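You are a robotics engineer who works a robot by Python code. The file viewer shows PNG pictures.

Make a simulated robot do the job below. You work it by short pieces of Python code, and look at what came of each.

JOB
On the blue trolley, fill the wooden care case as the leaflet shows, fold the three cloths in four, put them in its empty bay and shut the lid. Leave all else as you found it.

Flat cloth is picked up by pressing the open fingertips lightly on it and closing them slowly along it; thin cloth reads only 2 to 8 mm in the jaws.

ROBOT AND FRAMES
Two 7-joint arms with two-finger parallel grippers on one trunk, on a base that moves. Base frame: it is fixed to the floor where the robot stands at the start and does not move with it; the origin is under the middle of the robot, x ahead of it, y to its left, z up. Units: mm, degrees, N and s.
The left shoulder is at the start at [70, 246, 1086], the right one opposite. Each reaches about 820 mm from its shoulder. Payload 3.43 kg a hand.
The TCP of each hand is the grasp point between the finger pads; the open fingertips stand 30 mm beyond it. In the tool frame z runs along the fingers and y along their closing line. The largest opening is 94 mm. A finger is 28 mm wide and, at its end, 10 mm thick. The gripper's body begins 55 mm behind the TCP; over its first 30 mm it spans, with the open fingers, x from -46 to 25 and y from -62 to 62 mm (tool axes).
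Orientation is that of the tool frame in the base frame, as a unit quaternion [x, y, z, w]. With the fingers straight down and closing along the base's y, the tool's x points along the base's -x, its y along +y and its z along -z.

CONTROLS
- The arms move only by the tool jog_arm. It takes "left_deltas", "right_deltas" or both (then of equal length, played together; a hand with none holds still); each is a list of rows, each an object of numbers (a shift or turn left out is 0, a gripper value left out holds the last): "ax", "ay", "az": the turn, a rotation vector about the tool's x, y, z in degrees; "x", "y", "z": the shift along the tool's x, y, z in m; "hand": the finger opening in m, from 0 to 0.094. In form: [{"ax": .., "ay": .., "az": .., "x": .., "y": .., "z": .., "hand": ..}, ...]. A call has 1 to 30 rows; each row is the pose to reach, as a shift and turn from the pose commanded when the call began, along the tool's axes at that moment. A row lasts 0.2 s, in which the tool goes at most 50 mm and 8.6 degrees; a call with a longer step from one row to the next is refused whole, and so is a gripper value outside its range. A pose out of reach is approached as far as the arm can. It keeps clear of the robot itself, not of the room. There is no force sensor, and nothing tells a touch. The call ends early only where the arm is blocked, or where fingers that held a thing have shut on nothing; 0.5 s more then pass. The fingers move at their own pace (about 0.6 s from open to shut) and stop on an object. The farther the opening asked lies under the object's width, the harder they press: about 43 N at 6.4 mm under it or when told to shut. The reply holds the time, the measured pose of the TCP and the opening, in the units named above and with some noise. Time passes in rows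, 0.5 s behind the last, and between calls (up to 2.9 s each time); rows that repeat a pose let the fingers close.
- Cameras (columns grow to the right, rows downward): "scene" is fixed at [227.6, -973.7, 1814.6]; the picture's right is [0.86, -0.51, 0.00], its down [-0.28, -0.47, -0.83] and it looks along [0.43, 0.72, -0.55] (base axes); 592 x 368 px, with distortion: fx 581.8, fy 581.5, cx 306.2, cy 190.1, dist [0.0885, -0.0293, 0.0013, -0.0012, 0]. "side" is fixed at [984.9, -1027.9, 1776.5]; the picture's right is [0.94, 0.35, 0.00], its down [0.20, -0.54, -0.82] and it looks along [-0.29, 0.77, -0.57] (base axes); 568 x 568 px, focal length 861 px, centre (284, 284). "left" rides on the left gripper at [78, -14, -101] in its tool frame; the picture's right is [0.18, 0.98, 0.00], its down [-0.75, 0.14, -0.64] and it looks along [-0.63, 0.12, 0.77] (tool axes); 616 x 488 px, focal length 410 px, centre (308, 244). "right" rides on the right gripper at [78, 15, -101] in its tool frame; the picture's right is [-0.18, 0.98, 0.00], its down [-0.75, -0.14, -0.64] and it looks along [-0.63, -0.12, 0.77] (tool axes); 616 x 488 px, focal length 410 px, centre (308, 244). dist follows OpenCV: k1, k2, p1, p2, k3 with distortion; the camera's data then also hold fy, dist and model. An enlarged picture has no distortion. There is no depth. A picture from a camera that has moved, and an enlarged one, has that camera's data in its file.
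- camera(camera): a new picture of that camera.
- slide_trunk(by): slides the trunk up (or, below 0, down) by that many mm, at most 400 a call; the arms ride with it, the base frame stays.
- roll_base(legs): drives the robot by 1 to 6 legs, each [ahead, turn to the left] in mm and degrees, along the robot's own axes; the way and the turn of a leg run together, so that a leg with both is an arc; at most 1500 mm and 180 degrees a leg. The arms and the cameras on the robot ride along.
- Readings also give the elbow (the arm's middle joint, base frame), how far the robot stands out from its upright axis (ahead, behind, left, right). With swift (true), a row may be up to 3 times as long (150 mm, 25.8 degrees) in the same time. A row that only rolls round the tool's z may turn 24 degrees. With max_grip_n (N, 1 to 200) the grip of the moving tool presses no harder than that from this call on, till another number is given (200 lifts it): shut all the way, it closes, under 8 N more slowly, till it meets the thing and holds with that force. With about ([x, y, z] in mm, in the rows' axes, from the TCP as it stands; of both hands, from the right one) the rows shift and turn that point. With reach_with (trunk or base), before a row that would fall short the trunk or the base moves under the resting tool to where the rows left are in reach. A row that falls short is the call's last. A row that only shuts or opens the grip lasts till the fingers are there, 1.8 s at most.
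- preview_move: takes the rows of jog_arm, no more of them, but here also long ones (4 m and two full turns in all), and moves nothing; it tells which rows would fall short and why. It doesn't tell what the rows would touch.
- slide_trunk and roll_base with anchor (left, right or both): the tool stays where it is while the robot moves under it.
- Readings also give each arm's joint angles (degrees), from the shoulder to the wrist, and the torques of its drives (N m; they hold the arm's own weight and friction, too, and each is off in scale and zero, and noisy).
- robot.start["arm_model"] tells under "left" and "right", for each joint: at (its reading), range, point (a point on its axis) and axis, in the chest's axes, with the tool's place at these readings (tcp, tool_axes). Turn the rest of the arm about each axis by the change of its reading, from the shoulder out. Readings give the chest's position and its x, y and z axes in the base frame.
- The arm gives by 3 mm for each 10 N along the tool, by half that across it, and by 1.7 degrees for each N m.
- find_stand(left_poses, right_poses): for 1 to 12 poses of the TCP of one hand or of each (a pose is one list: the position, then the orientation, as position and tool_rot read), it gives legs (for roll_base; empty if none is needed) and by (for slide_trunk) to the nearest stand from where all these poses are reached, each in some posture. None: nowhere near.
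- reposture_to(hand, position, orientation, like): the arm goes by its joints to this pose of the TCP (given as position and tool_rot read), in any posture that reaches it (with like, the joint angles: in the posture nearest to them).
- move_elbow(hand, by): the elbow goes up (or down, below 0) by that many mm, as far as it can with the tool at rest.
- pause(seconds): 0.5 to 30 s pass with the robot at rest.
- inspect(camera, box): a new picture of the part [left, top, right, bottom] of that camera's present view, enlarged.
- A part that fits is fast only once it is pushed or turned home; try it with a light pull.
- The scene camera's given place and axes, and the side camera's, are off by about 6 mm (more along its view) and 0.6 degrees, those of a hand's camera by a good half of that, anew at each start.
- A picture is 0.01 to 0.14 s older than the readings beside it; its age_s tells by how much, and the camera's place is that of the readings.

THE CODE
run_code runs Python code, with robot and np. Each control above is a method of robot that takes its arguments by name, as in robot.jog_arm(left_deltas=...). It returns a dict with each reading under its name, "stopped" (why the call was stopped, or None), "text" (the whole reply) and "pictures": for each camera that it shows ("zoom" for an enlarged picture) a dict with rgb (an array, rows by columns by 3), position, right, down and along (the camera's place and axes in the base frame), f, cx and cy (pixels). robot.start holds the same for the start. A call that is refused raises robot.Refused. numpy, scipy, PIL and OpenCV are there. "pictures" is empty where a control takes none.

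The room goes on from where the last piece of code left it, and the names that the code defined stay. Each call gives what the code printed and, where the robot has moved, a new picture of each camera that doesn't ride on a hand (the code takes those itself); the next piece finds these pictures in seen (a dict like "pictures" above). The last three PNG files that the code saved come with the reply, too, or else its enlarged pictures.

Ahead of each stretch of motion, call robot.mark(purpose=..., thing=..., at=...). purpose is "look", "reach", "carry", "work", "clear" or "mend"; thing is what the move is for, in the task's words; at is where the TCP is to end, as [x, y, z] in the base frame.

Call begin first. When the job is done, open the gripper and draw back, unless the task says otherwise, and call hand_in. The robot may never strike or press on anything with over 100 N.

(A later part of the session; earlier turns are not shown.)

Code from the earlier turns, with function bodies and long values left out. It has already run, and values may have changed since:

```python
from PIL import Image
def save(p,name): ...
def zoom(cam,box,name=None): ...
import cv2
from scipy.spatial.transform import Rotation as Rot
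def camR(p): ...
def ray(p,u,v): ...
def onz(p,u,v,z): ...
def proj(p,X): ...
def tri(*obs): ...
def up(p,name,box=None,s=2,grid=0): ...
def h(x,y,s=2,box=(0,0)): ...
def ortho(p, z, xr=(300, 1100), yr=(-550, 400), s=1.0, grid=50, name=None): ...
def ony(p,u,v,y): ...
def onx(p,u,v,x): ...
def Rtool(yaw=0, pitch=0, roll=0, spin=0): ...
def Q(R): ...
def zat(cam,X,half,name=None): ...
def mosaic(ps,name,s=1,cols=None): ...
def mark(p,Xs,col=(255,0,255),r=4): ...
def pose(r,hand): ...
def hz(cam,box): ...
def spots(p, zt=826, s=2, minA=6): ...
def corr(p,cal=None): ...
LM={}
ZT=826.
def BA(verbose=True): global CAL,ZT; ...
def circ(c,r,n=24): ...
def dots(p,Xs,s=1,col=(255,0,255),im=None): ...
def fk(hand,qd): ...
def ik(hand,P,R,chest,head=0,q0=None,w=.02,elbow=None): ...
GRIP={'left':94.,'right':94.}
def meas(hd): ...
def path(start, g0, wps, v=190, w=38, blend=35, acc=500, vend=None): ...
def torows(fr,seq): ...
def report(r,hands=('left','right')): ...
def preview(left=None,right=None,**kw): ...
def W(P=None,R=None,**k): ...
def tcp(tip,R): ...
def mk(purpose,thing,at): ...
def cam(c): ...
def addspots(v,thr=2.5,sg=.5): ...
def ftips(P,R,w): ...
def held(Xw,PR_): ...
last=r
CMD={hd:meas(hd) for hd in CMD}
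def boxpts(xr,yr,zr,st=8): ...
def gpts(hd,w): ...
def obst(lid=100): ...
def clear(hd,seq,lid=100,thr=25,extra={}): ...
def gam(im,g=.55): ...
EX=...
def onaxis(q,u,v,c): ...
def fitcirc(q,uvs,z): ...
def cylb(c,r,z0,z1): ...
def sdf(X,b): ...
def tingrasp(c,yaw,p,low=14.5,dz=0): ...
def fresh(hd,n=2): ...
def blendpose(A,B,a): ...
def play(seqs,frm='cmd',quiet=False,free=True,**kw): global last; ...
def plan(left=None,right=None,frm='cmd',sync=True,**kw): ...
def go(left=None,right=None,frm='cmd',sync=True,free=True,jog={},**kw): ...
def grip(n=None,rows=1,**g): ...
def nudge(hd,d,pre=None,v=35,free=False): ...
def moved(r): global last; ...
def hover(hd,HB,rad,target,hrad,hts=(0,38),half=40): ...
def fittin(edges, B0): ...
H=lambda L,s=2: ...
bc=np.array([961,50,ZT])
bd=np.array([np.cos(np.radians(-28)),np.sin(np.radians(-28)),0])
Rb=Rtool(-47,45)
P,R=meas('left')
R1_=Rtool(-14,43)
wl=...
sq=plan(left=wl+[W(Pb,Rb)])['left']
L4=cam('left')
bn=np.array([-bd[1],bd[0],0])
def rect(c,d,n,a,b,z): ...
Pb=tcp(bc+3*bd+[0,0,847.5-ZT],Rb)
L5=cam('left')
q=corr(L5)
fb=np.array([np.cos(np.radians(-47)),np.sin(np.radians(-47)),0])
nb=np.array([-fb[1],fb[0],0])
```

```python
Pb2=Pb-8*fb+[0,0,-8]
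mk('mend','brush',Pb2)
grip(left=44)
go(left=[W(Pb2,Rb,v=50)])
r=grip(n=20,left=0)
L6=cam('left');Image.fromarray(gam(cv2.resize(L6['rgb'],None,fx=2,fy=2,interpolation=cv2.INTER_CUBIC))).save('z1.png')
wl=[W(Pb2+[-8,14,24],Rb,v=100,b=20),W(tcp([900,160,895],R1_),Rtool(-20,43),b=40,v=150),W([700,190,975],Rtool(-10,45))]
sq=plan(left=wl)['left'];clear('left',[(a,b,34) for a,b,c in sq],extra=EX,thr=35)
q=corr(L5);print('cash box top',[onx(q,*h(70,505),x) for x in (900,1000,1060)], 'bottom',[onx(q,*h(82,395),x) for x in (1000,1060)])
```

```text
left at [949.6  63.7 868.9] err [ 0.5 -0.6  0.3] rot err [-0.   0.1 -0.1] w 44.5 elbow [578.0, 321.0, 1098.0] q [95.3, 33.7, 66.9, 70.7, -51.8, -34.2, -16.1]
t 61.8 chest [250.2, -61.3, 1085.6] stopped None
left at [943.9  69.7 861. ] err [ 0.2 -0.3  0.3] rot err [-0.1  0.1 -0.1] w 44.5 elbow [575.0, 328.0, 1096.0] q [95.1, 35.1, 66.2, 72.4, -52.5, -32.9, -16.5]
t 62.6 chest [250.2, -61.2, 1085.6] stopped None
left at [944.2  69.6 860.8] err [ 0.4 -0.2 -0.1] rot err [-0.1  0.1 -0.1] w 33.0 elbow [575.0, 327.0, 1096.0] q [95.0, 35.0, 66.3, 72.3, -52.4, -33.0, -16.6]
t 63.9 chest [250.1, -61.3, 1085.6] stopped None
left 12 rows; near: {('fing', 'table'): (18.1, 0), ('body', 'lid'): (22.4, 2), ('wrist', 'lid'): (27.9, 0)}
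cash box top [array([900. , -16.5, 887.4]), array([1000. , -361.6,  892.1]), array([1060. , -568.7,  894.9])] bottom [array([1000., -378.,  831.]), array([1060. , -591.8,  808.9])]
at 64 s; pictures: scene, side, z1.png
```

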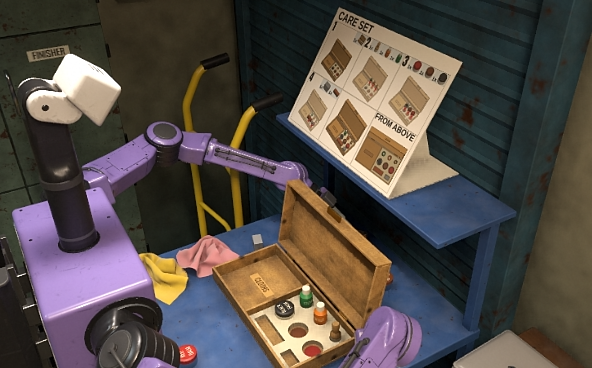

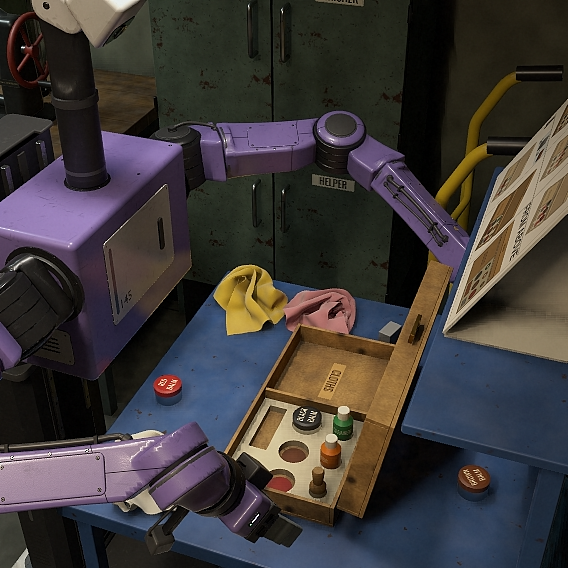

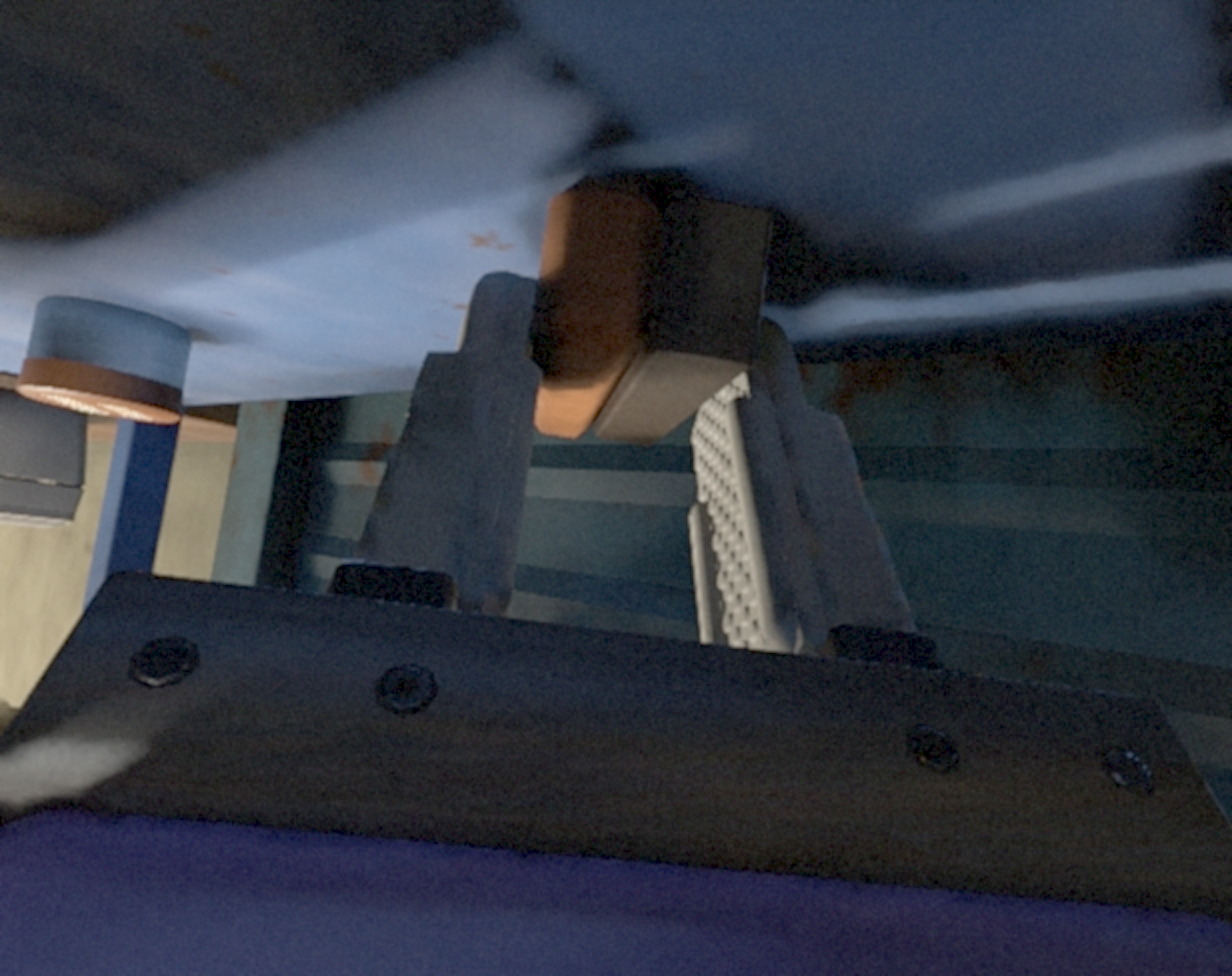

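```python
wl[-1]=W([780,190,945],Rtool(-10,45),b=50);wl.append(W([640,175,990],Rtool(-10,45)))
mk('carry','brush',[640,175,990])
go(left=wl)
brn=np.array([937.7,-143,ZT]);Pn,Rn=tingrasp(brn,90,45,low=14)
mk('reach','brown balm tin',Pn)
moved(robot.roll_base(legs=[[70,0]]))
EX['cash']=(np.array([945,-545,850.]),np.array([90,110,46.]),np.eye(3))
wr=[W([880,-345,940],Rtool(78,38),g=62,b=40),W(Pn+[-4,-55,28],Rn,g=66,b=25),W(Pn,v=90)]
sq=plan(right=wr)['right'];clear('right',sq,extra=EX,thr=35);preview(right=wr)
ch=np.array(last['chest position']);q_=last['right_joint angles'];o=obst()
for P,R,g in sq[::2]+sq[-1:]:
    q_,e,pp=ik('right',P,R,ch,0,q_,elbow=[600,-600,1090]);fa=np.linspace(pp[3],pp[5],20);print(P,round(e),q_,pp[3],{k:round(sdf(fa,o[k]).min()-40) for k in('lid','shelf','postR')})
```

```text
left at [705.6 182.1 968.7] err [ 65.6   7.1 -21.3] rot err [-0.   0.2 -0.1] w 32.9 elbow [367.0, 470.0, 1119.0] q [154.7, 83.0, 28.8, 143.8, -101.9, -68.9, 77.7]
t 66.9 chest [250.1, -61.1, 1084.7] stopped None
left at [755.1 182.1 968.6] err [0. 0. 0.] rot err [0. 0. 0.] w 32.9 elbow [416.0, 470.0, 1119.0] q [154.7, 83.0, 28.8, 143.8, -101.8, -68.9, 77.7]
right at [ 768.5 -400.4  964.9] err [0. 0. 0.] rot err [0. 0. 0.] w 54.8 elbow [396.0, -598.0, 1087.0] q [124.5, 90.2, 61.5, 113.3, -43.1, -80.1, -17.3]
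t 70.5 chest [299.5, -61.4, 1084.7] stopped stopped in leg 1: the robot was blocked (the scanner: something stands in the base's way); the commanded pose is now the measured one
right 13 rows; near: {('fing', 'lid'): (29.7, 5), ('wrist', 'shelf'): (8.0, 6), ('body', 'lid'): (32.3, 5), ('cam', 'cash'): (29.8, 5), ('body', 'postR'): (33.8, 8), ('wrist', 'postR'): (23.5, 9), ('fing', 'table'): (13.5, 12)}
13 rows: every row is in reach
[ 776.4 -396.5  963.1] 0 [122.6  88.5  62.4 111.7 -42.1 -79.2 -19.3] [ 405.4 -596.2 1091.6] {'lid': 201, 'shelf': 147, 'postR': 273}
[ 831.9 -368.9  950.8] 0 [105.6  74.2  74.7  97.6 -35.1 -77.2 -32.1] [ 473.8 -578.3 1105.8] {'lid': 167, 'shelf': 88, 'postR': 202}
[ 885.8 -326.2  933.3] 0 [ 94.4  59.1  83.3  81.1 -29.3 -80.9 -42.2] [ 543.2 -540.7 1094.7] {'lid': 133, 'shelf': 39, 'postR': 124}
[ 912.8 -263.3  910.7] 0 [ 90.2  47.4  84.   71.8 -25.7 -78.9 -49. ] [ 587.  -500.7 1082.5] {'lid': 88, 'shelf': 22, 'postR': 70}
[ 932.2 -209.9  890.6] 0 [ 87.6  36.6  83.2  61.5 -21.1 -78.9 -55.4] [ 618.9 -456.6 1071. ] {'lid': 54, 'shelf': 35, 'postR': 38}
[ 936.  -179.4  875.8] 0 [ 86.7  32.4  82.   59.6 -21.9 -75.4 -56.1] [ 628.8 -437.9 1065.8] {'lid': 30, 'shelf': 46, 'postR': 38}
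[ 937.7 -156.2  863.9] 0 [ 85.8  29.2  81.4  58.  -22.6 -73.  -56.6] [ 635.3 -423.1 1060.8] {'lid': 12, 'shelf': 55, 'postR': 47}
[ 937.7 -156.2  863.9] 0 [ 85.8  29.2  81.3  58.  -22.6 -72.9 -56.6] [ 635.3 -423.1 1060.9] {'lid': 12, 'shelf': 55, 'postR': 47}
at 71 s; pictures: scene, side
```

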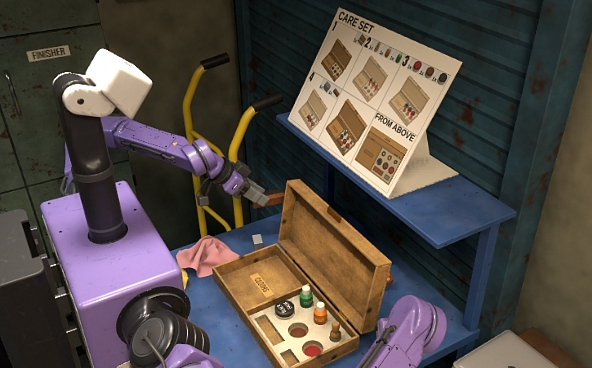

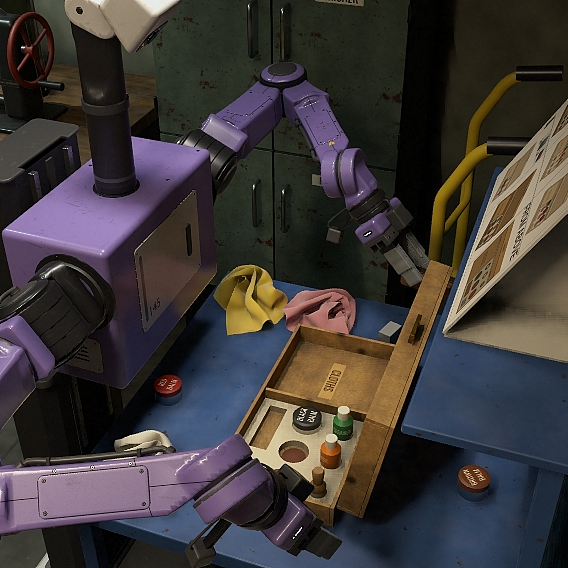

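```python
def report(r,hands=('left','right')):
    for hd in hands:
        P,R=pose(r,hd);e=np.degrees(Rot.from_matrix(R@CMD[hd][1].T).as_rotvec())
        print(hd,'at',P,'err',P-CMD[hd][0],'rot err',e,'w',r[hd+'_width'],'elbow',r[hd+'_elbow'],'q',r[hd+'_joint angles'])
    print('t',r['time'],'chest',r['chest position'],'stopped',r['stopped'])
    ex=[l for l in r['text'].split('\n') if not l.startswith(('time','left_','right_','trunk travel','robot x','stands out','chest'))]
    if ex: print('   NOTE',ex)
Pn,Rn=tingrasp(brn,92,47,low=14)
wr=[W([865,-345,925],Rtool(80,42),g=60,b=35),W([925,-275,900],Rtool(88,46),b=35),W(Pn+[-1,-42,22],Rn,g=66,v=130)]
sq=plan(right=wr+[W(Pn,v=90)])['right'];clear('right',sq,extra=EX,thr=35);preview(right=wr+[W(Pn,v=90)])
```

```text
right 13 rows; near: {('fing', 'lid'): (30.0, 4), ('cam', 'cash'): (3.8, 5), ('wrist', 'shelf'): (30.9, 7), ('wrist', 'postR'): (15.9, 10), ('body', 'postR'): (27.5, 9), ('fing', 'table'): (13.5, 12), ('cam', 'table'): (32.2, 12)}
13 rows: every row is in reach
at 71 s; pictures: scene, side
```

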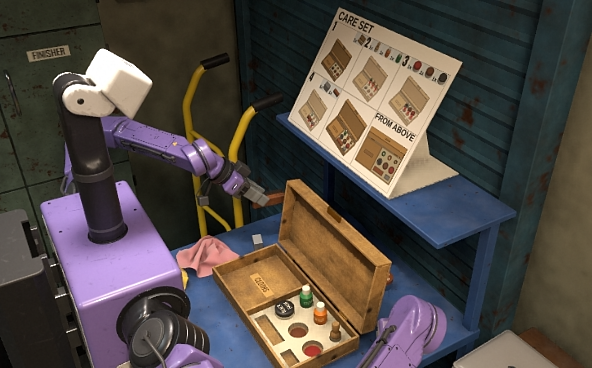

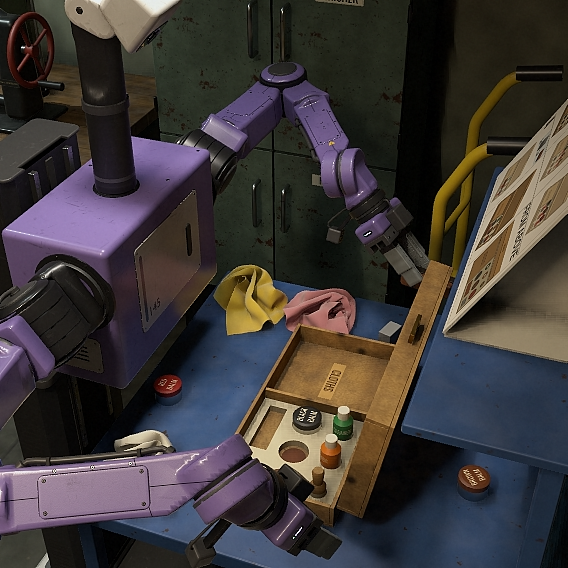

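```python
Pn,Rn=tingrasp(brn,90,47,low=14)
wr=[W([865,-348,928],Rtool(68,38),g=60,b=35),W([925,-268,903],Rtool(80,41),b=35),W(Pn+[-1,-42,22],Rn,g=66,v=130)]
sq=plan(right=wr+[W(Pn,v=90)])['right'];clear('right',sq,extra=EX,thr=35)
```

```text
right 13 rows; near: {('fing', 'lid'): (28.3, 4), ('cam', 'cash'): (20.3, 5), ('wrist', 'shelf'): (11.8, 6), ('body', 'lid'): (34.0, 5), ('wrist', 'postR'): (21.9, 10), ('fing', 'table'): (13.5, 12), ('body', 'postR'): (31.8, 9), ('cam', 'table'): (32.2, 12)}
at 71 s; pictures: none, as the robot has not moved
```

```python
wr=[W([865,-348,926],Rtool(68,39),g=60,b=35),W([925,-262,896],Rtool(80,42),b=35,v=150),W(Pn+[-1,-42,22],Rn,g=66,v=120)]
clear('right',plan(right=wr+[W(Pn,v=90)])['right'],extra=EX,thr=35)
mk('reach','brown balm tin',Pn)
go(right=wr)
R4=cam('right');q=corr(R4)
Image.fromarray(dots(q,np.r_[circ([*brn[:2],847],22.3,36),circ([*brn[:2],ZT],21.8,36)],im=gam(cv2.resize(R4['rgb'],None,fx=2,fy=2,interpolation=cv2.INTER_CUBIC)),s=2)).save('z1.png')
a=zat('scene',(850,-320,1000),70,'z2.png')
```

```text
right 14 rows; near: {('fing', 'lid'): (27.5, 4), ('body', 'lid'): (33.9, 5), ('cam', 'cash'): (16.1, 6), ('wrist', 'shelf'): (18.3, 6), ('wrist', 'postR'): (21.8, 11), ('fing', 'table'): (13.5, 13), ('body', 'postR'): (31.9, 10), ('cam', 'table'): (32.2, 13)}
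right at [ 936.5 -198.6  885.9] err [-0.2  0.3  0.4] rot err [ 0. -0.  0.] w 66.8 elbow [626.0, -443.0, 1087.0] q [92.3, 33.0, 72.0, 58.8, -10.2, -75.0, -62.5]
t 73.3 chest [299.5, -61.5, 1085.2] stopped None
   NOTE ["right joints allow a turn about the tool's z of: [260.0, -120.0]"]
at 73 s; pictures: scene, side, z1.png, z2.png
```

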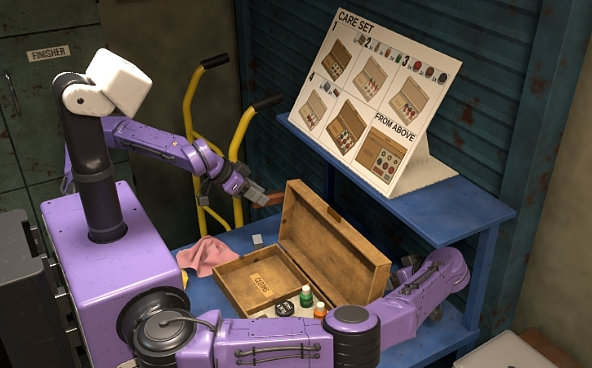

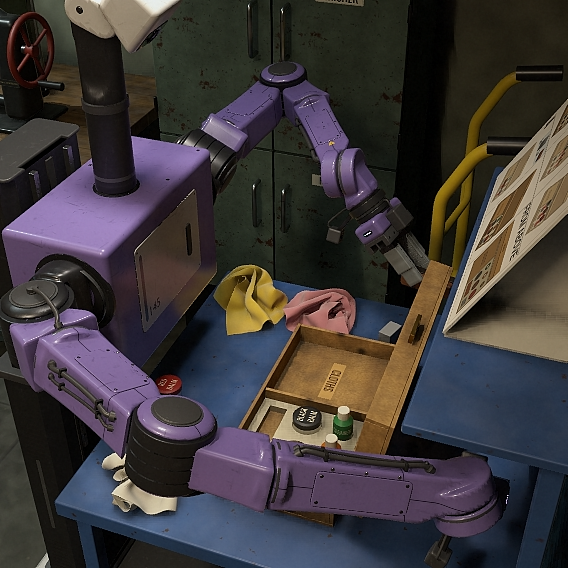

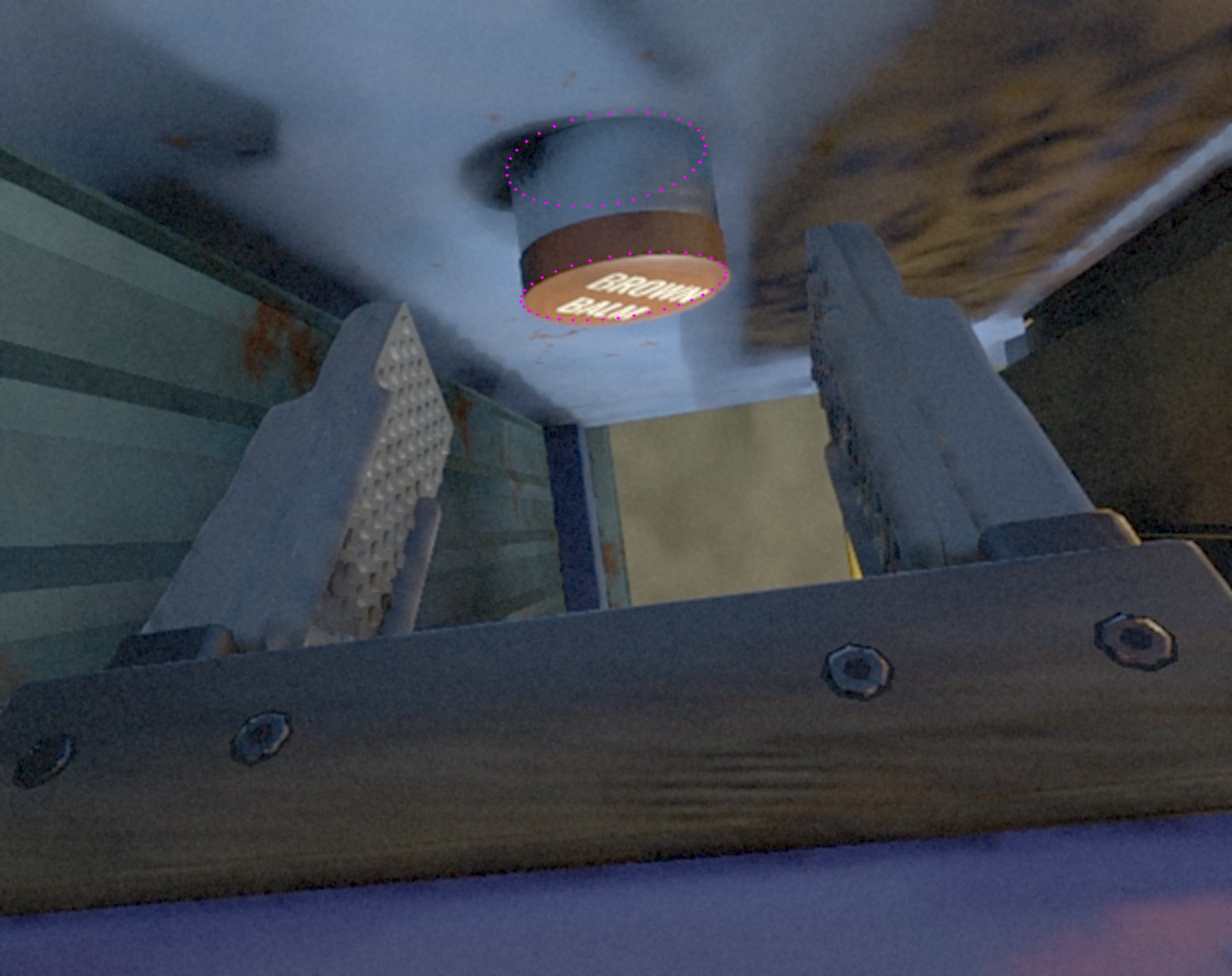

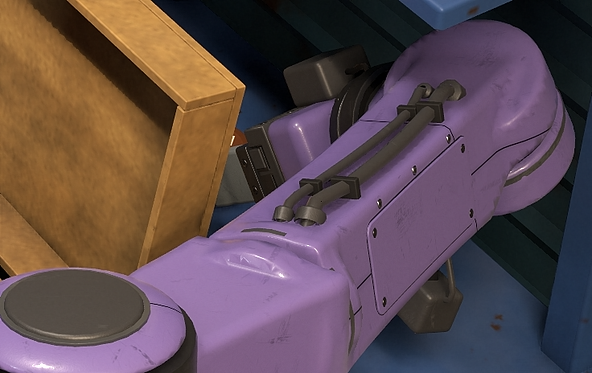

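```python
ch=np.array(last['chest position']);q_,e,pp=ik('right',Pn,Rn,ch,0,last['right_joint angles'],w=.05);print(pp[3:6])
fa=np.linspace(pp[4],pp[5],30);d=sdf(fa,obst()['lid']).min();print('forearm axis to lid',d)
if d>48:
    go(right=[W(Pn+[0,.5,0],Rn,g=60,v=70)])
    r=grip(n=18,right=0)
    HBn=held(brn+[0,.5,0],meas('right'));HBn[1]=0
    R5=cam('right');q=corr(R5)
    Image.fromarray(dots(q,np.r_[circ([*brn[:2],847],22.3,36),circ([*brn[:2],ZT],21.8,36)],im=gam(cv2.resize(R5['rgb'],None,fx=2,fy=2,interpolation=cv2.INTER_CUBIC)),s=2)).save('z1.png')
```

```text
[[ 637.3 -420.9 1076.5]
 [ 743.5 -397.9 1053.3]
 [ 937.6 -295.8  993.2]]
forearm axis to lid 62.693704504003016
right at [ 938.3 -156.2  863.6] err [0.6 0.2 0.1] rot err [0.  0.1 0.1] w 60.8 elbow [637.0, -418.0, 1077.0] q [90.2, 27.6, 71.3, 56.7, -11.2, -70.2, -63.4]
t 74.7 chest [299.6, -61.2, 1085.2] stopped None
   NOTE ["right joints allow a turn about the tool's z of: [260.0, -120.0]"]
right at [ 938.2 -156.6  863.7] err [ 0.1 -0.3  0.1] rot err [-0.1  0.   0.1] w 43.6 elbow [637.0, -419.0, 1077.0] q [90.3, 27.6, 71.2, 56.7, -11.1, -70.3, -63.4]
t 76.2 chest [299.6, -61.4, 1085.2] stopped None
   NOTE ["right joints allow a turn about the tool's z of: [260.0, -120.0]"]
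at 76 s; pictures: scene, side, z1.png
```

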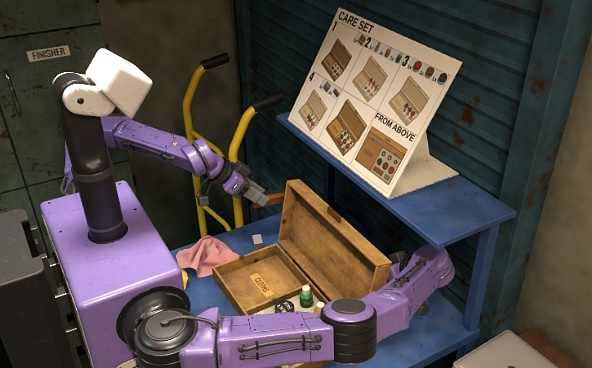

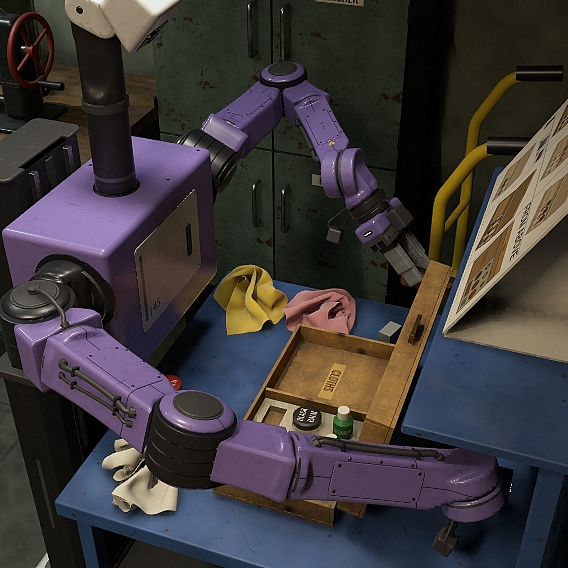

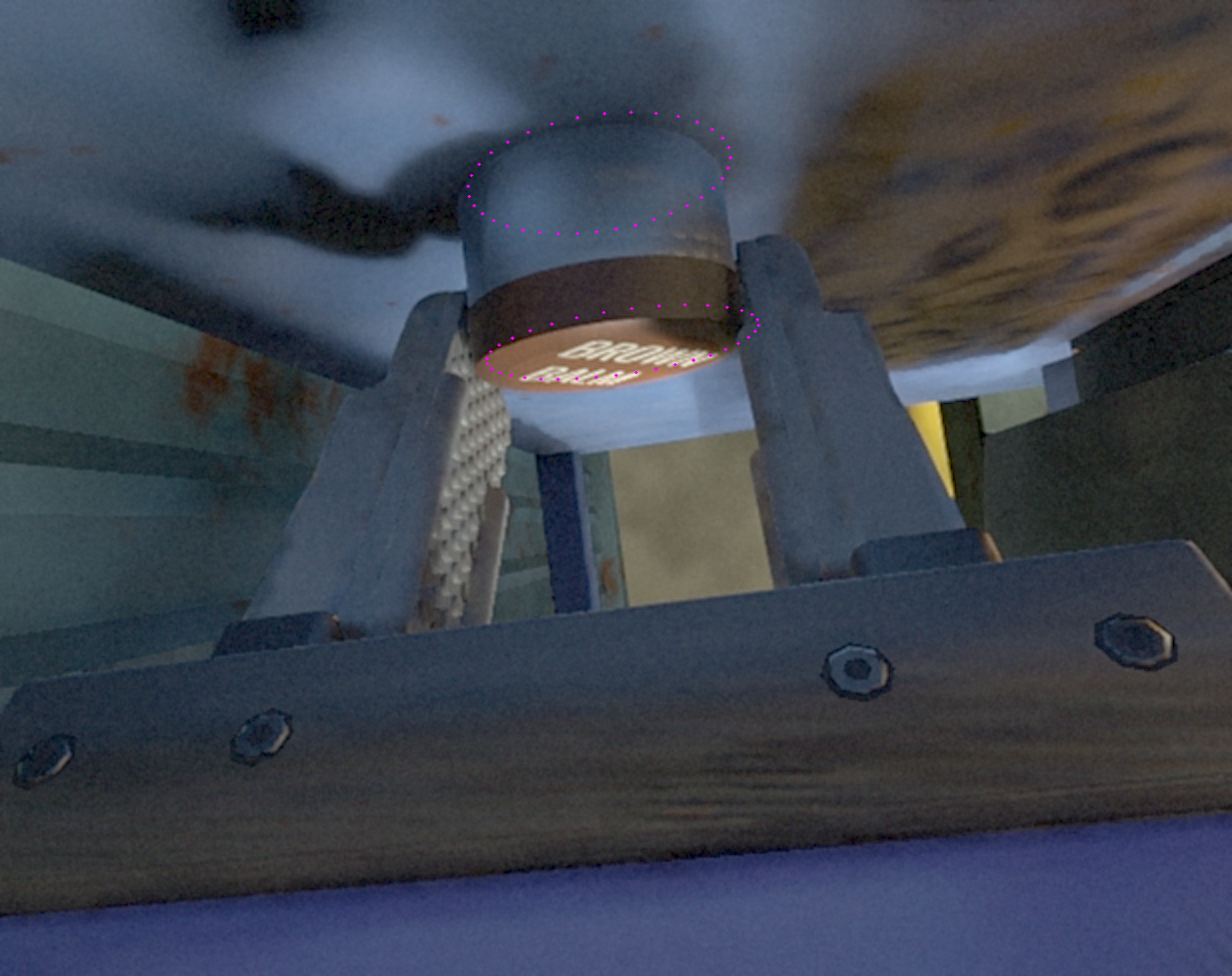

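```python
wr=[W(Pn+[-1,-42,24],Rn,v=110,b=25),W([925,-262,896],Rtool(80,42),b=35,v=140),W([865,-350,930],Rtool(68,39),b=35,v=160),W([800,-375,960],Rtool(50,42))]
sq=plan(right=wr)['right'];clear('right',[(a,b,45) for a,b,c in sq],extra=EX,thr=25)
o={**obst(),**EX};print([round(min(sdf(np.r_[circ(P+R@HBn,22),circ(P+R@HBn+[0,0,28],22)],b).min() for b in o.values())) for P,R,g in sq])
mk('carry','brown balm tin',[675,-178,870])
go(right=wr)
moved(robot.roll_base(legs=[[-220,0]]))
W1=zat('side',(480,-290,840),70,'z1.png')
```

```text
right 12 rows; near: {('fing', 'table'): (18.2, 0), ('wrist', 'postR'): (21.6, 1), ('wrist', 'shelf'): (17.7, 5), ('cam', 'cash'): (17.5, 5)}
[4, 14, 22, 27, 31, 38, 48, 55, 55, 57, 61, 64]
right at [ 800.1 -374.7  959.7] err [ 0.1  0.3 -0.3] rot err [ 0.4  0.  -0.1] w 43.6 elbow [406.0, -597.0, 1092.0] q [125.8, 87.7, 56.3, 115.1, -51.7, -62.3, -12.5]
t 79.1 chest [299.8, -61.5, 1084.0] stopped None
   NOTE ["right joints allow a turn about the tool's z of: [180.0, -160.0]"]
left at [539.  183.  969.1] err [0. 0. 0.] rot err [0. 0. 0.] w 32.9 elbow [201.0, 471.0, 1118.0] q [154.8, 83.0, 28.8, 143.8, -101.7, -69.0, 77.6]
right at [ 583.7 -374.2  960.3] err [0. 0. 0.] rot err [0. 0. 0.] w 43.6 elbow [190.0, -596.0, 1092.0] q [125.8, 87.7, 56.4, 115.1, -51.6, -62.4, -12.6]
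t 81.2 chest [83.3, -60.5, 1084.1] stopped None
at 81 s; pictures: scene, side, z1.png
```

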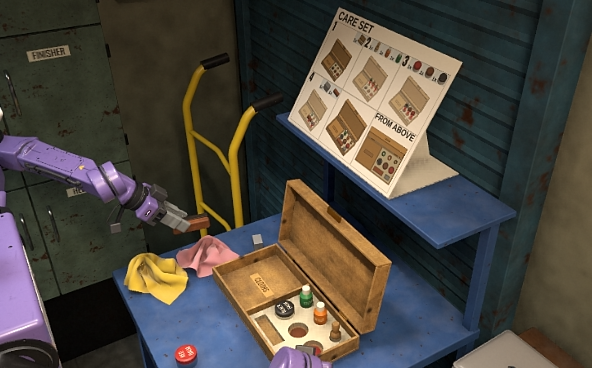

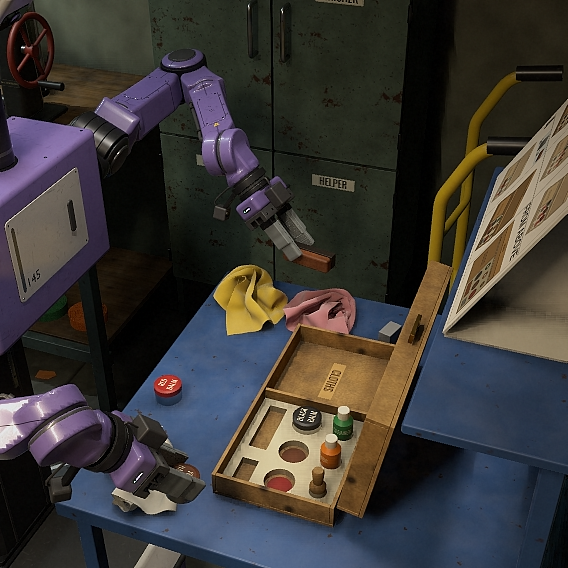

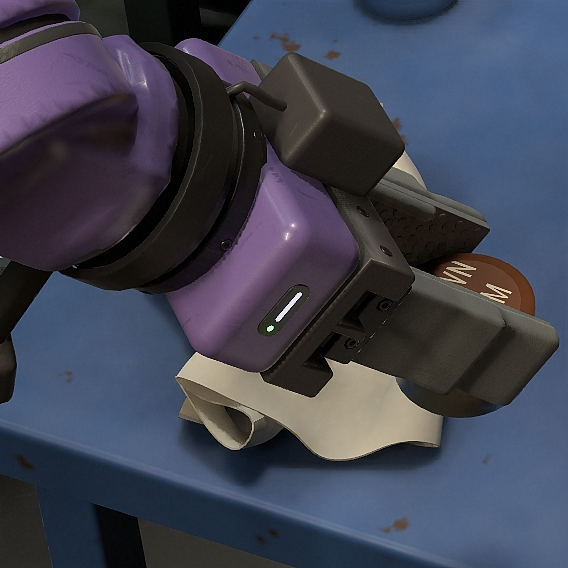

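```python
EX['wcloth']=(np.array([480,-290,845.]),np.array([72,70,26.]),np.eye(3));EX['redt']=((436.5,-120),22.5,819,849)
for yaw in (0,8,16):
    R_=Rtool(yaw,47);P_=LM[('p','brown')]-[0,0,11]-R_@HBn;print(yaw,end=' ');clear('right',[(P_,R_,50)],extra=EX,thr=15)
Rn2=Rtool(10,47);Ph=LM[('p','brown')]+[0,0,5]-Rn2@HBn
wr=[W(Ph+[-12,-14,58],Rn2,b=30),W(Ph,v=80)]
clear('right',[(a,b,45) for a,b,c in plan(right=wr)['right']],extra=EX,thr=15)
go(right=wr)
hv=hover('right',HBn,22,LM[('p','brown')],23,hts=(0,28))
tb=LM[('p','brown')];A1=zat('side',tb+[0,0,16],26);A2=zat('scene',tb+[0,0,16],26);mosaic([gam(A1['rgb'],.6),gam(A2['rgb'],.6)],'z3.png')
```

```text
0 right 1 rows; near: {('fing', 'foam'): (2.6, 0), ('fing', 'blackt'): (3.3, 0)}
8 right 1 rows; near: {('fing', 'foam'): (2.6, 0), ('fing', 'blackt'): (3.2, 0)}
16 right 1 rows; near: {('fing', 'foam'): (2.6, 0), ('fing', 'blackt'): (1.6, 0), ('cam', 'wcloth'): (-5.0, 0)}
right 11 rows; near: {('fing', 'blackt'): (7.4, 10), ('cam', 'wcloth'): (12.8, 10)}
right at [ 662.3 -181.   885.6] err [ 0.8  0.1 -0.7] rot err [-0.  -0.1  0.1] w 43.6 elbow [380.0, -476.0, 1151.0] q [110.1, 40.2, 56.2, 113.9, -121.6, -58.5, 103.5]
t 83.8 chest [84.3, -60.3, 1085.1] stopped None
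   NOTE ["right joints allow a turn about the tool's z of: [80.0, -350.0]"]
bottom [ 676.3 -178.5  840.8] target [ 675.5 -178.7  836.5] diff [-0.8 -0.1 -4.3]
side px/mm 4.76 right [0.94, 0.35, -0.0]; scene px/mm 4.16 right [0.86, -0.51, -0.0]; right px/mm 7.28 right [-0.05, 0.99, 0.13];
at 84 s; pictures: scene, side, z1.png, z2.png, z3.png
```

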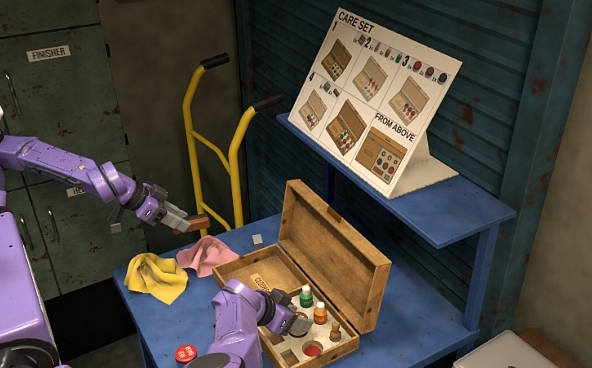

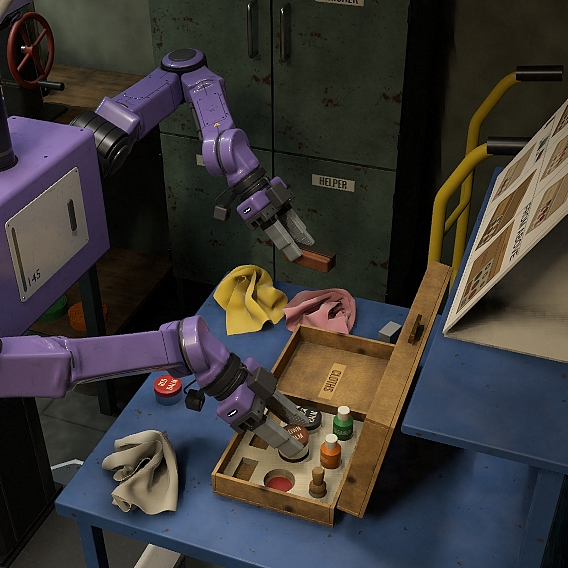

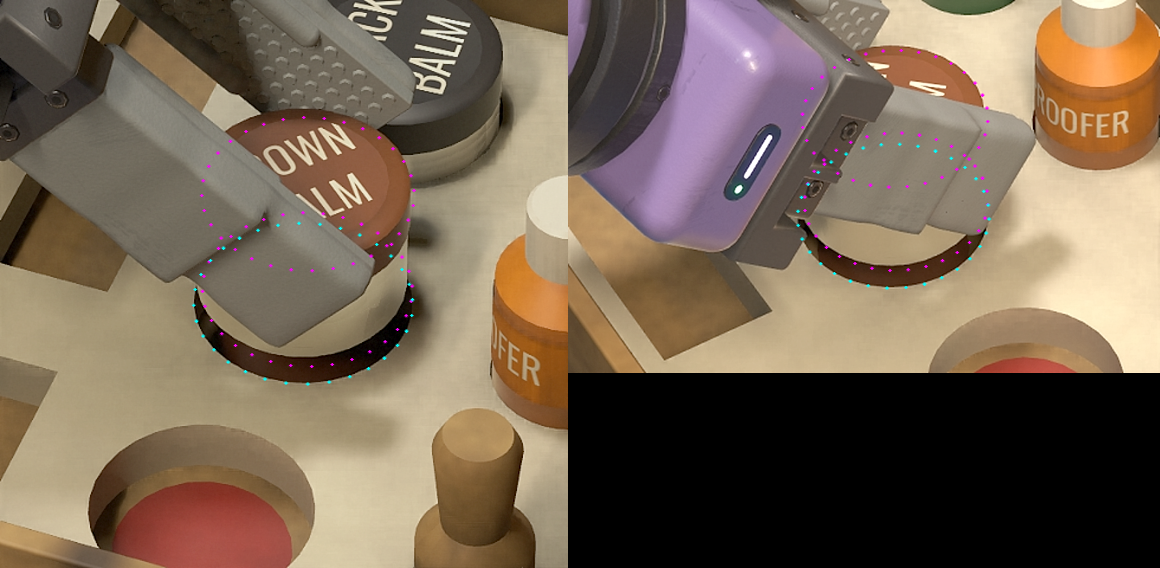

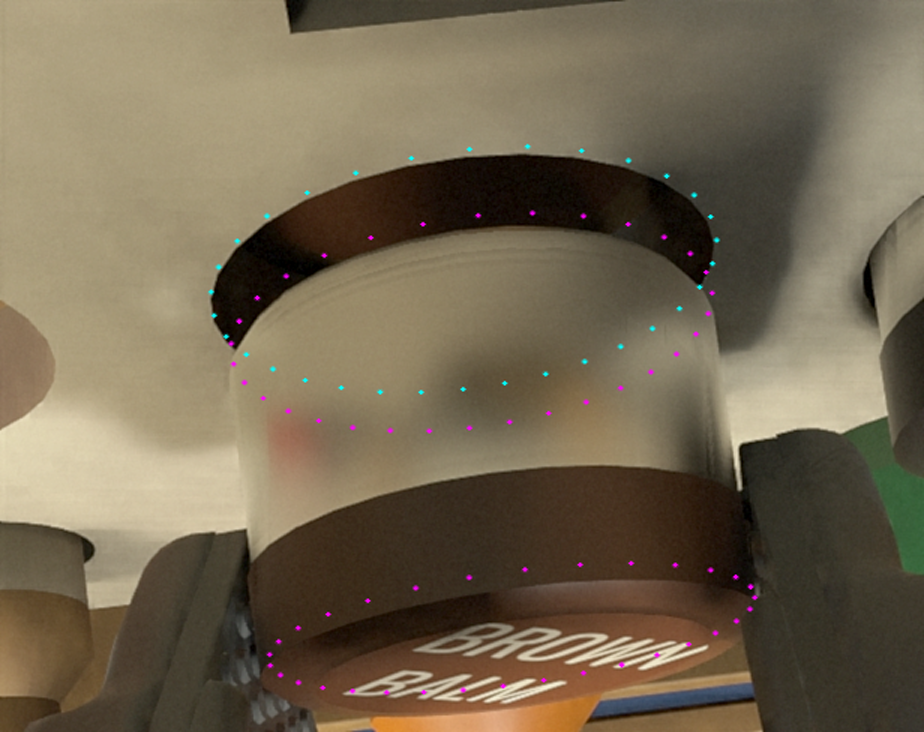

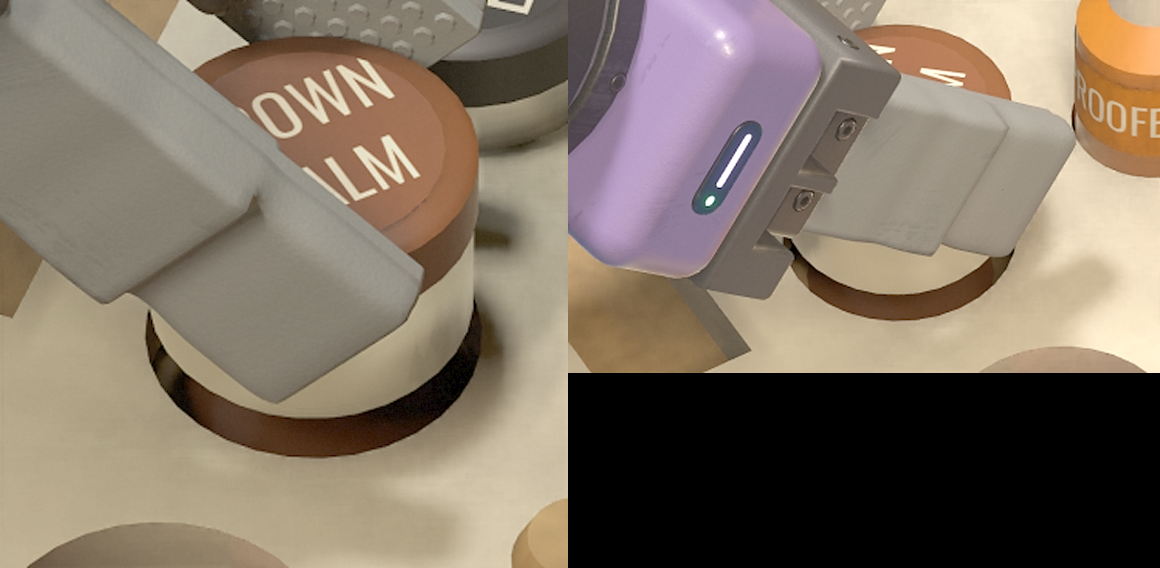

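```python
a1,a2,a3=corr(A1),corr(A2),corr(hv[2]);sh=lambda L:[(u-568,v) for u,v in L]
ed=[(a1,0,[(156,335),(190,380),(240,408),(320,418),(400,398),(450,360),(472,315)]),(a1,2,[(210,62),(260,42),(320,36),(390,49),(445,85),(478,150)]),(a1,1,[(430,288),(468,245)]),
(a2,0,sh([(795,247),(840,283),(900,295),(950,286),(985,260)])),(a2,2,sh([(880,25),(930,28),(985,55),(1008,90)]))]
x=fittin(ed,tb+[0,0,5])
c1=fitcirc(a1,[(146,345),(175,408),(240,447),(315,457),(400,436),(460,390),(481,330)],836.5);c2=fitcirc(a2,sh([(787,250),(820,298),(895,321),(965,305),(1012,260)]),836.5);print(c1,c2)
d=(c1[0]+c2[0])/2-x[:3];print(d)
if np.linalg.norm(d[:2])<2.5 and np.abs(np.degrees(x[3:5])).max()<3:
    nudge('right',[d[0],d[1],825.7-x[2]],pre=[d[0],d[1],-2])
    a=zat('side',tb+[0,0,12],32);b=zat('scene',tb+[0,0,12],34);mosaic([gam(a['rgb'],.7),b],'z1.png')
```

```text
bottom [ 675.1 -178.1  842.6] lean deg x,y [-0.4 -1.2] dims [22.  18.8 27.5 22.5] rms 0.16
(array([ 675.1, -178.5,  836.5]), np.float64(22.963702228229387), np.float64(0.4076643814520722)) (array([ 675.7, -178.8,  836.5]), np.float64(22.730379652312187), np.float64(0.19231630766132568))
[ 0.3 -0.5 -6.1]
right at [ 662.5 -181.2  869.2] err [-0.1  0.3  0.5] rot err [ 0.  -0.1 -0. ] w 43.6 elbow [384.0, -474.0, 1143.1] q [108.0, 39.6, 55.6, 113.0, -124.6, -57.9, 105.1]
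t 84.7 chest [84.2, -60.4, 1085.1] stopped None
   NOTE ["right joints allow a turn about the tool's z of: [80.0, -350.0]"]
moved [  0.2  -0.2 -16.4]
at 85 s; pictures: scene, side, z1.png
```

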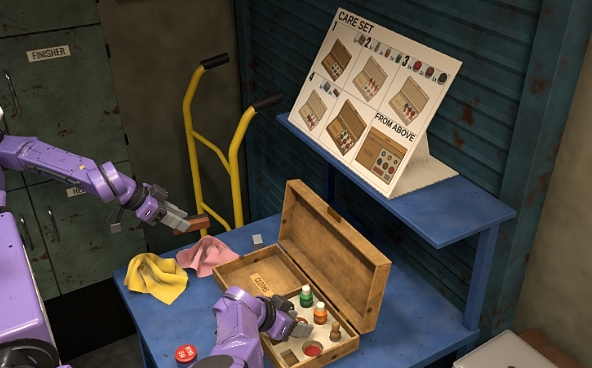

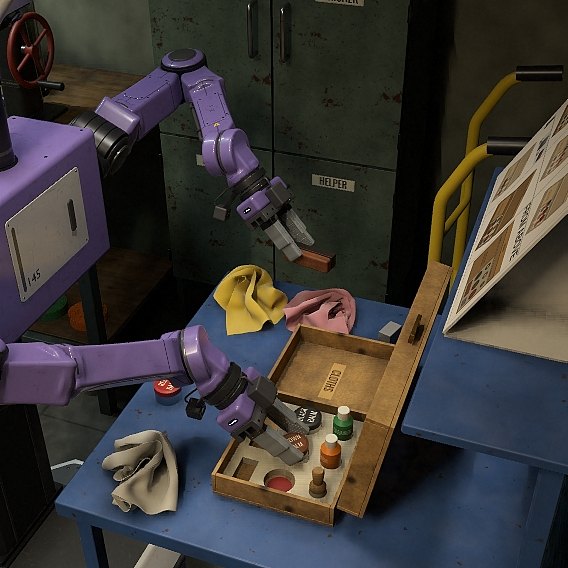

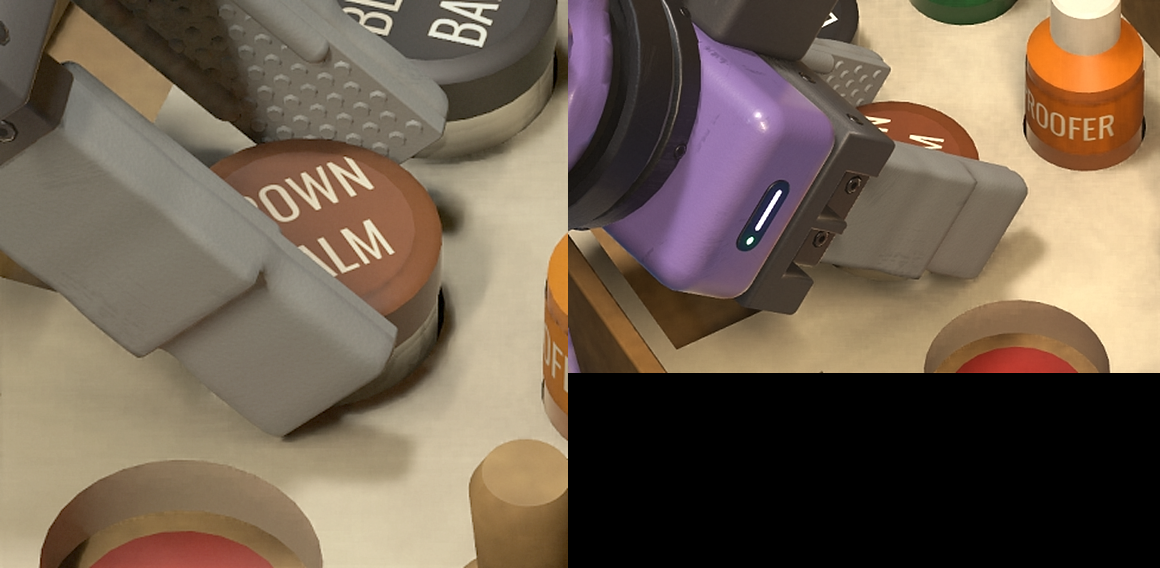

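```python
EX['brownt']=(LM[('p','brown')],22.5,825,856)
red=np.array([436.5,-119.8,ZT]);Pr_,Rr_=tingrasp(red,70,0,low=16.5)
P,R=meas('right');GRIP['right']=50
wr=[W(P-22*R[:,2]+[0,0,28],R,v=110,b=20),W([540,-160,945],Rtool(40,20),g=60,b=50),W(Pr_+[3,0,45],Rr_,g=68,b=25),W(Pr_,v=90)]
clear('right',plan(right=wr)['right'],extra=EX,thr=15);preview(right=wr);GRIP['right']=0
mk('clear','brown balm tin',wr[0]['P'])
grip(right=50)
mk('reach','red balm tin',Pr_)
go(right=wr)
R6=cam('right');q=corr(R6)
Image.fromarray(dots(q,np.r_[circ([*red[:2],846.5],22.4,36),circ([*red[:2],ZT],21.8,36)],im=gam(cv2.resize(R6['rgb'],None,fx=2,fy=2,interpolation=cv2.INTER_CUBIC),.8),s=2)).save('z1.png')
```

```text
right 16 rows; near: {('fing', 'foam'): (10.0, 0), ('fing', 'blackt'): (4.1, 0), ('fing', 'brownt'): (2.0, 0), ('cam', 'wcloth'): (10.3, 0), ('fing', 'redt'): (11.1, 14)}
16 rows: every row is in reach
right at [ 662.6 -181.4  869. ] err [0.4 0.1 0. ] rot err [-0.  -0.1  0.1] w 49.6 elbow [384.0, -474.0, 1143.1] q [108.0, 39.7, 55.6, 113.0, -124.6, -57.9, 105.0]
t 85.3 chest [84.2, -60.3, 1085.1] stopped None
   NOTE ["right joints allow a turn about the tool's z of: [80.0, -350.0]"]
right at [ 436.2 -119.4  865. ] err [-0.3  0.4 -0.3] rot err [-0.1  0.1  0. ] w 66.5 elbow [395.0, -421.0, 1198.0] q [118.4, 27.8, 60.0, 125.4, -56.0, -74.9, 38.6]
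t 89.0 chest [84.2, -60.3, 1083.7] stopped None
   NOTE ["right joints allow a turn about the tool's z of: [200.0, -230.0]"]
at 89 s; pictures: scene, side, z1.png
```

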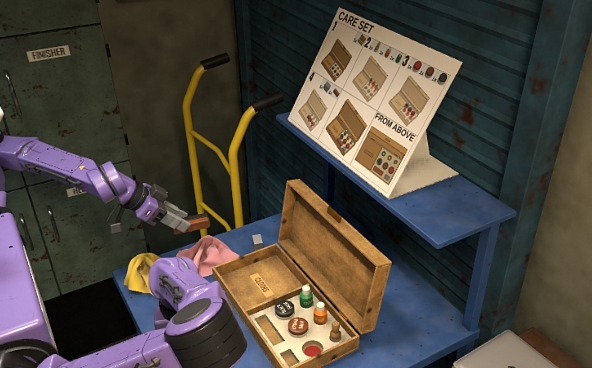

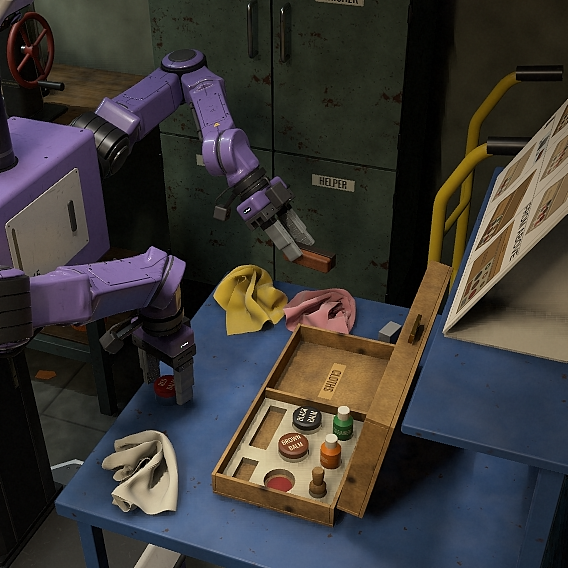

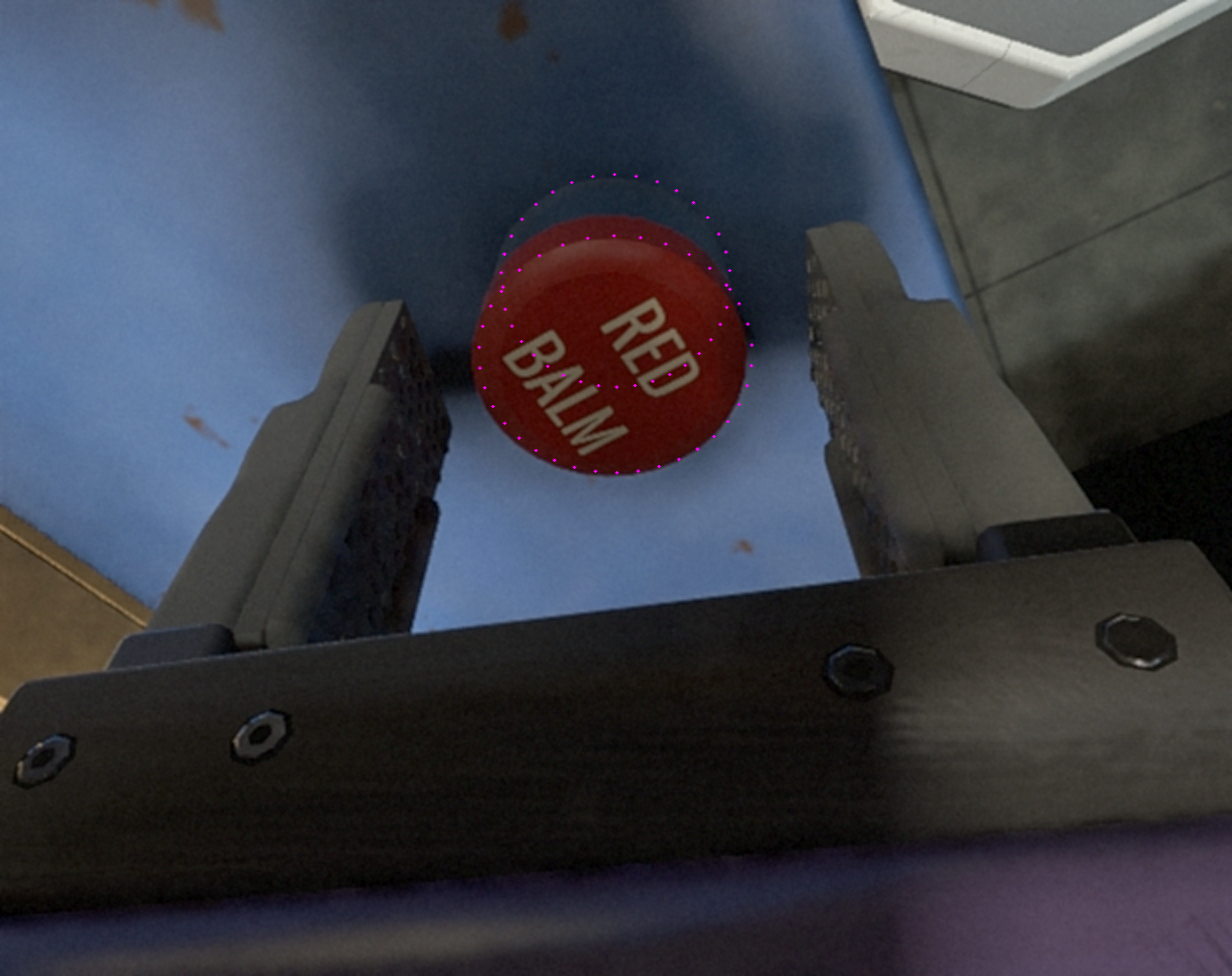

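```python
r=grip(n=18,right=0)
HBr=held(red,meas('right'));HBr[1]=0
Rr2=Rtool(85,0);Ph=LM[('p','red')]+[0,0,5]-Rr2@HBr
wr=[W(Pr_+[12,-5,65],Rr_,b=35),W(Ph+[-12,4,48],Rr2,b=30),W(Ph,v=80)]
sq=plan(right=wr)['right'];EX.pop('redt');clear('right',[(a,b,45) for a,b,c in sq]+[(Ph-[0,0,16],Rr2,51)],extra=EX,thr=15)
o={**obst(),**EX};print([round(min(sdf(circ(P+R@HBr,22),b).min() for b in o.values())) for P,R,g in sq])
if 41<r['right_width']<46:
    mk('carry','red balm tin',Ph-[0,0,16])
    go(right=wr)
    hv=hover('right',HBr,22,LM[('p','red')],23,hts=(0,28))
```

```text
right at [ 436.4 -119.7  865.6] err [ 0.1 -0.1  0.5] rot err [-0.   0.1  0. ] w 43.9 elbow [396.0, -422.0, 1196.0] q [117.6, 28.2, 60.6, 125.4, -56.4, -75.7, 39.0]
t 90.5 chest [84.2, -60.1, 1084.7] stopped None
   NOTE ["right joints allow a turn about the tool's z of: [200.0, -230.0]"]
right 14 rows; near: {('fing', 'tancap'): (6.0, 13), ('fing', 'cr'): (13.7, 13), ('fing', 'tan'): (10.4, 13), ('fing', 'foam'): (4.8, 13)}
[8, 34, 61, 52, 37, 24, 27, 28, 33, 22, 12, 10, 4]
right at [ 677.1 -239.6  888. ] err [ 1.2 -0.1  0.2] rot err [-0.2  0.1 -0.2] w 43.9 elbow [410.0, -432.0, 1141.0] q [104.9, 30.6, 66.1, 76.1, -45.5, -93.3, -16.1]
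t 93.5 chest [84.4, -60.4, 1084.7] stopped None
   NOTE ["right joints allow a turn about the tool's z of: [240.0, -170.0]"]
bottom [ 677.  -239.8  841.2] target [ 675.9 -239.5  836.1] diff [-1.1  0.3 -5.2]
side px/mm 4.94 right [0.94, 0.35, -0.0]; scene px/mm 4.31 right [0.86, -0.51, -0.0]; right px/mm 6.22 right [-0.96, 0.27, 0.0];
at 94 s; pictures: scene, side, z1.png, z2.png
```

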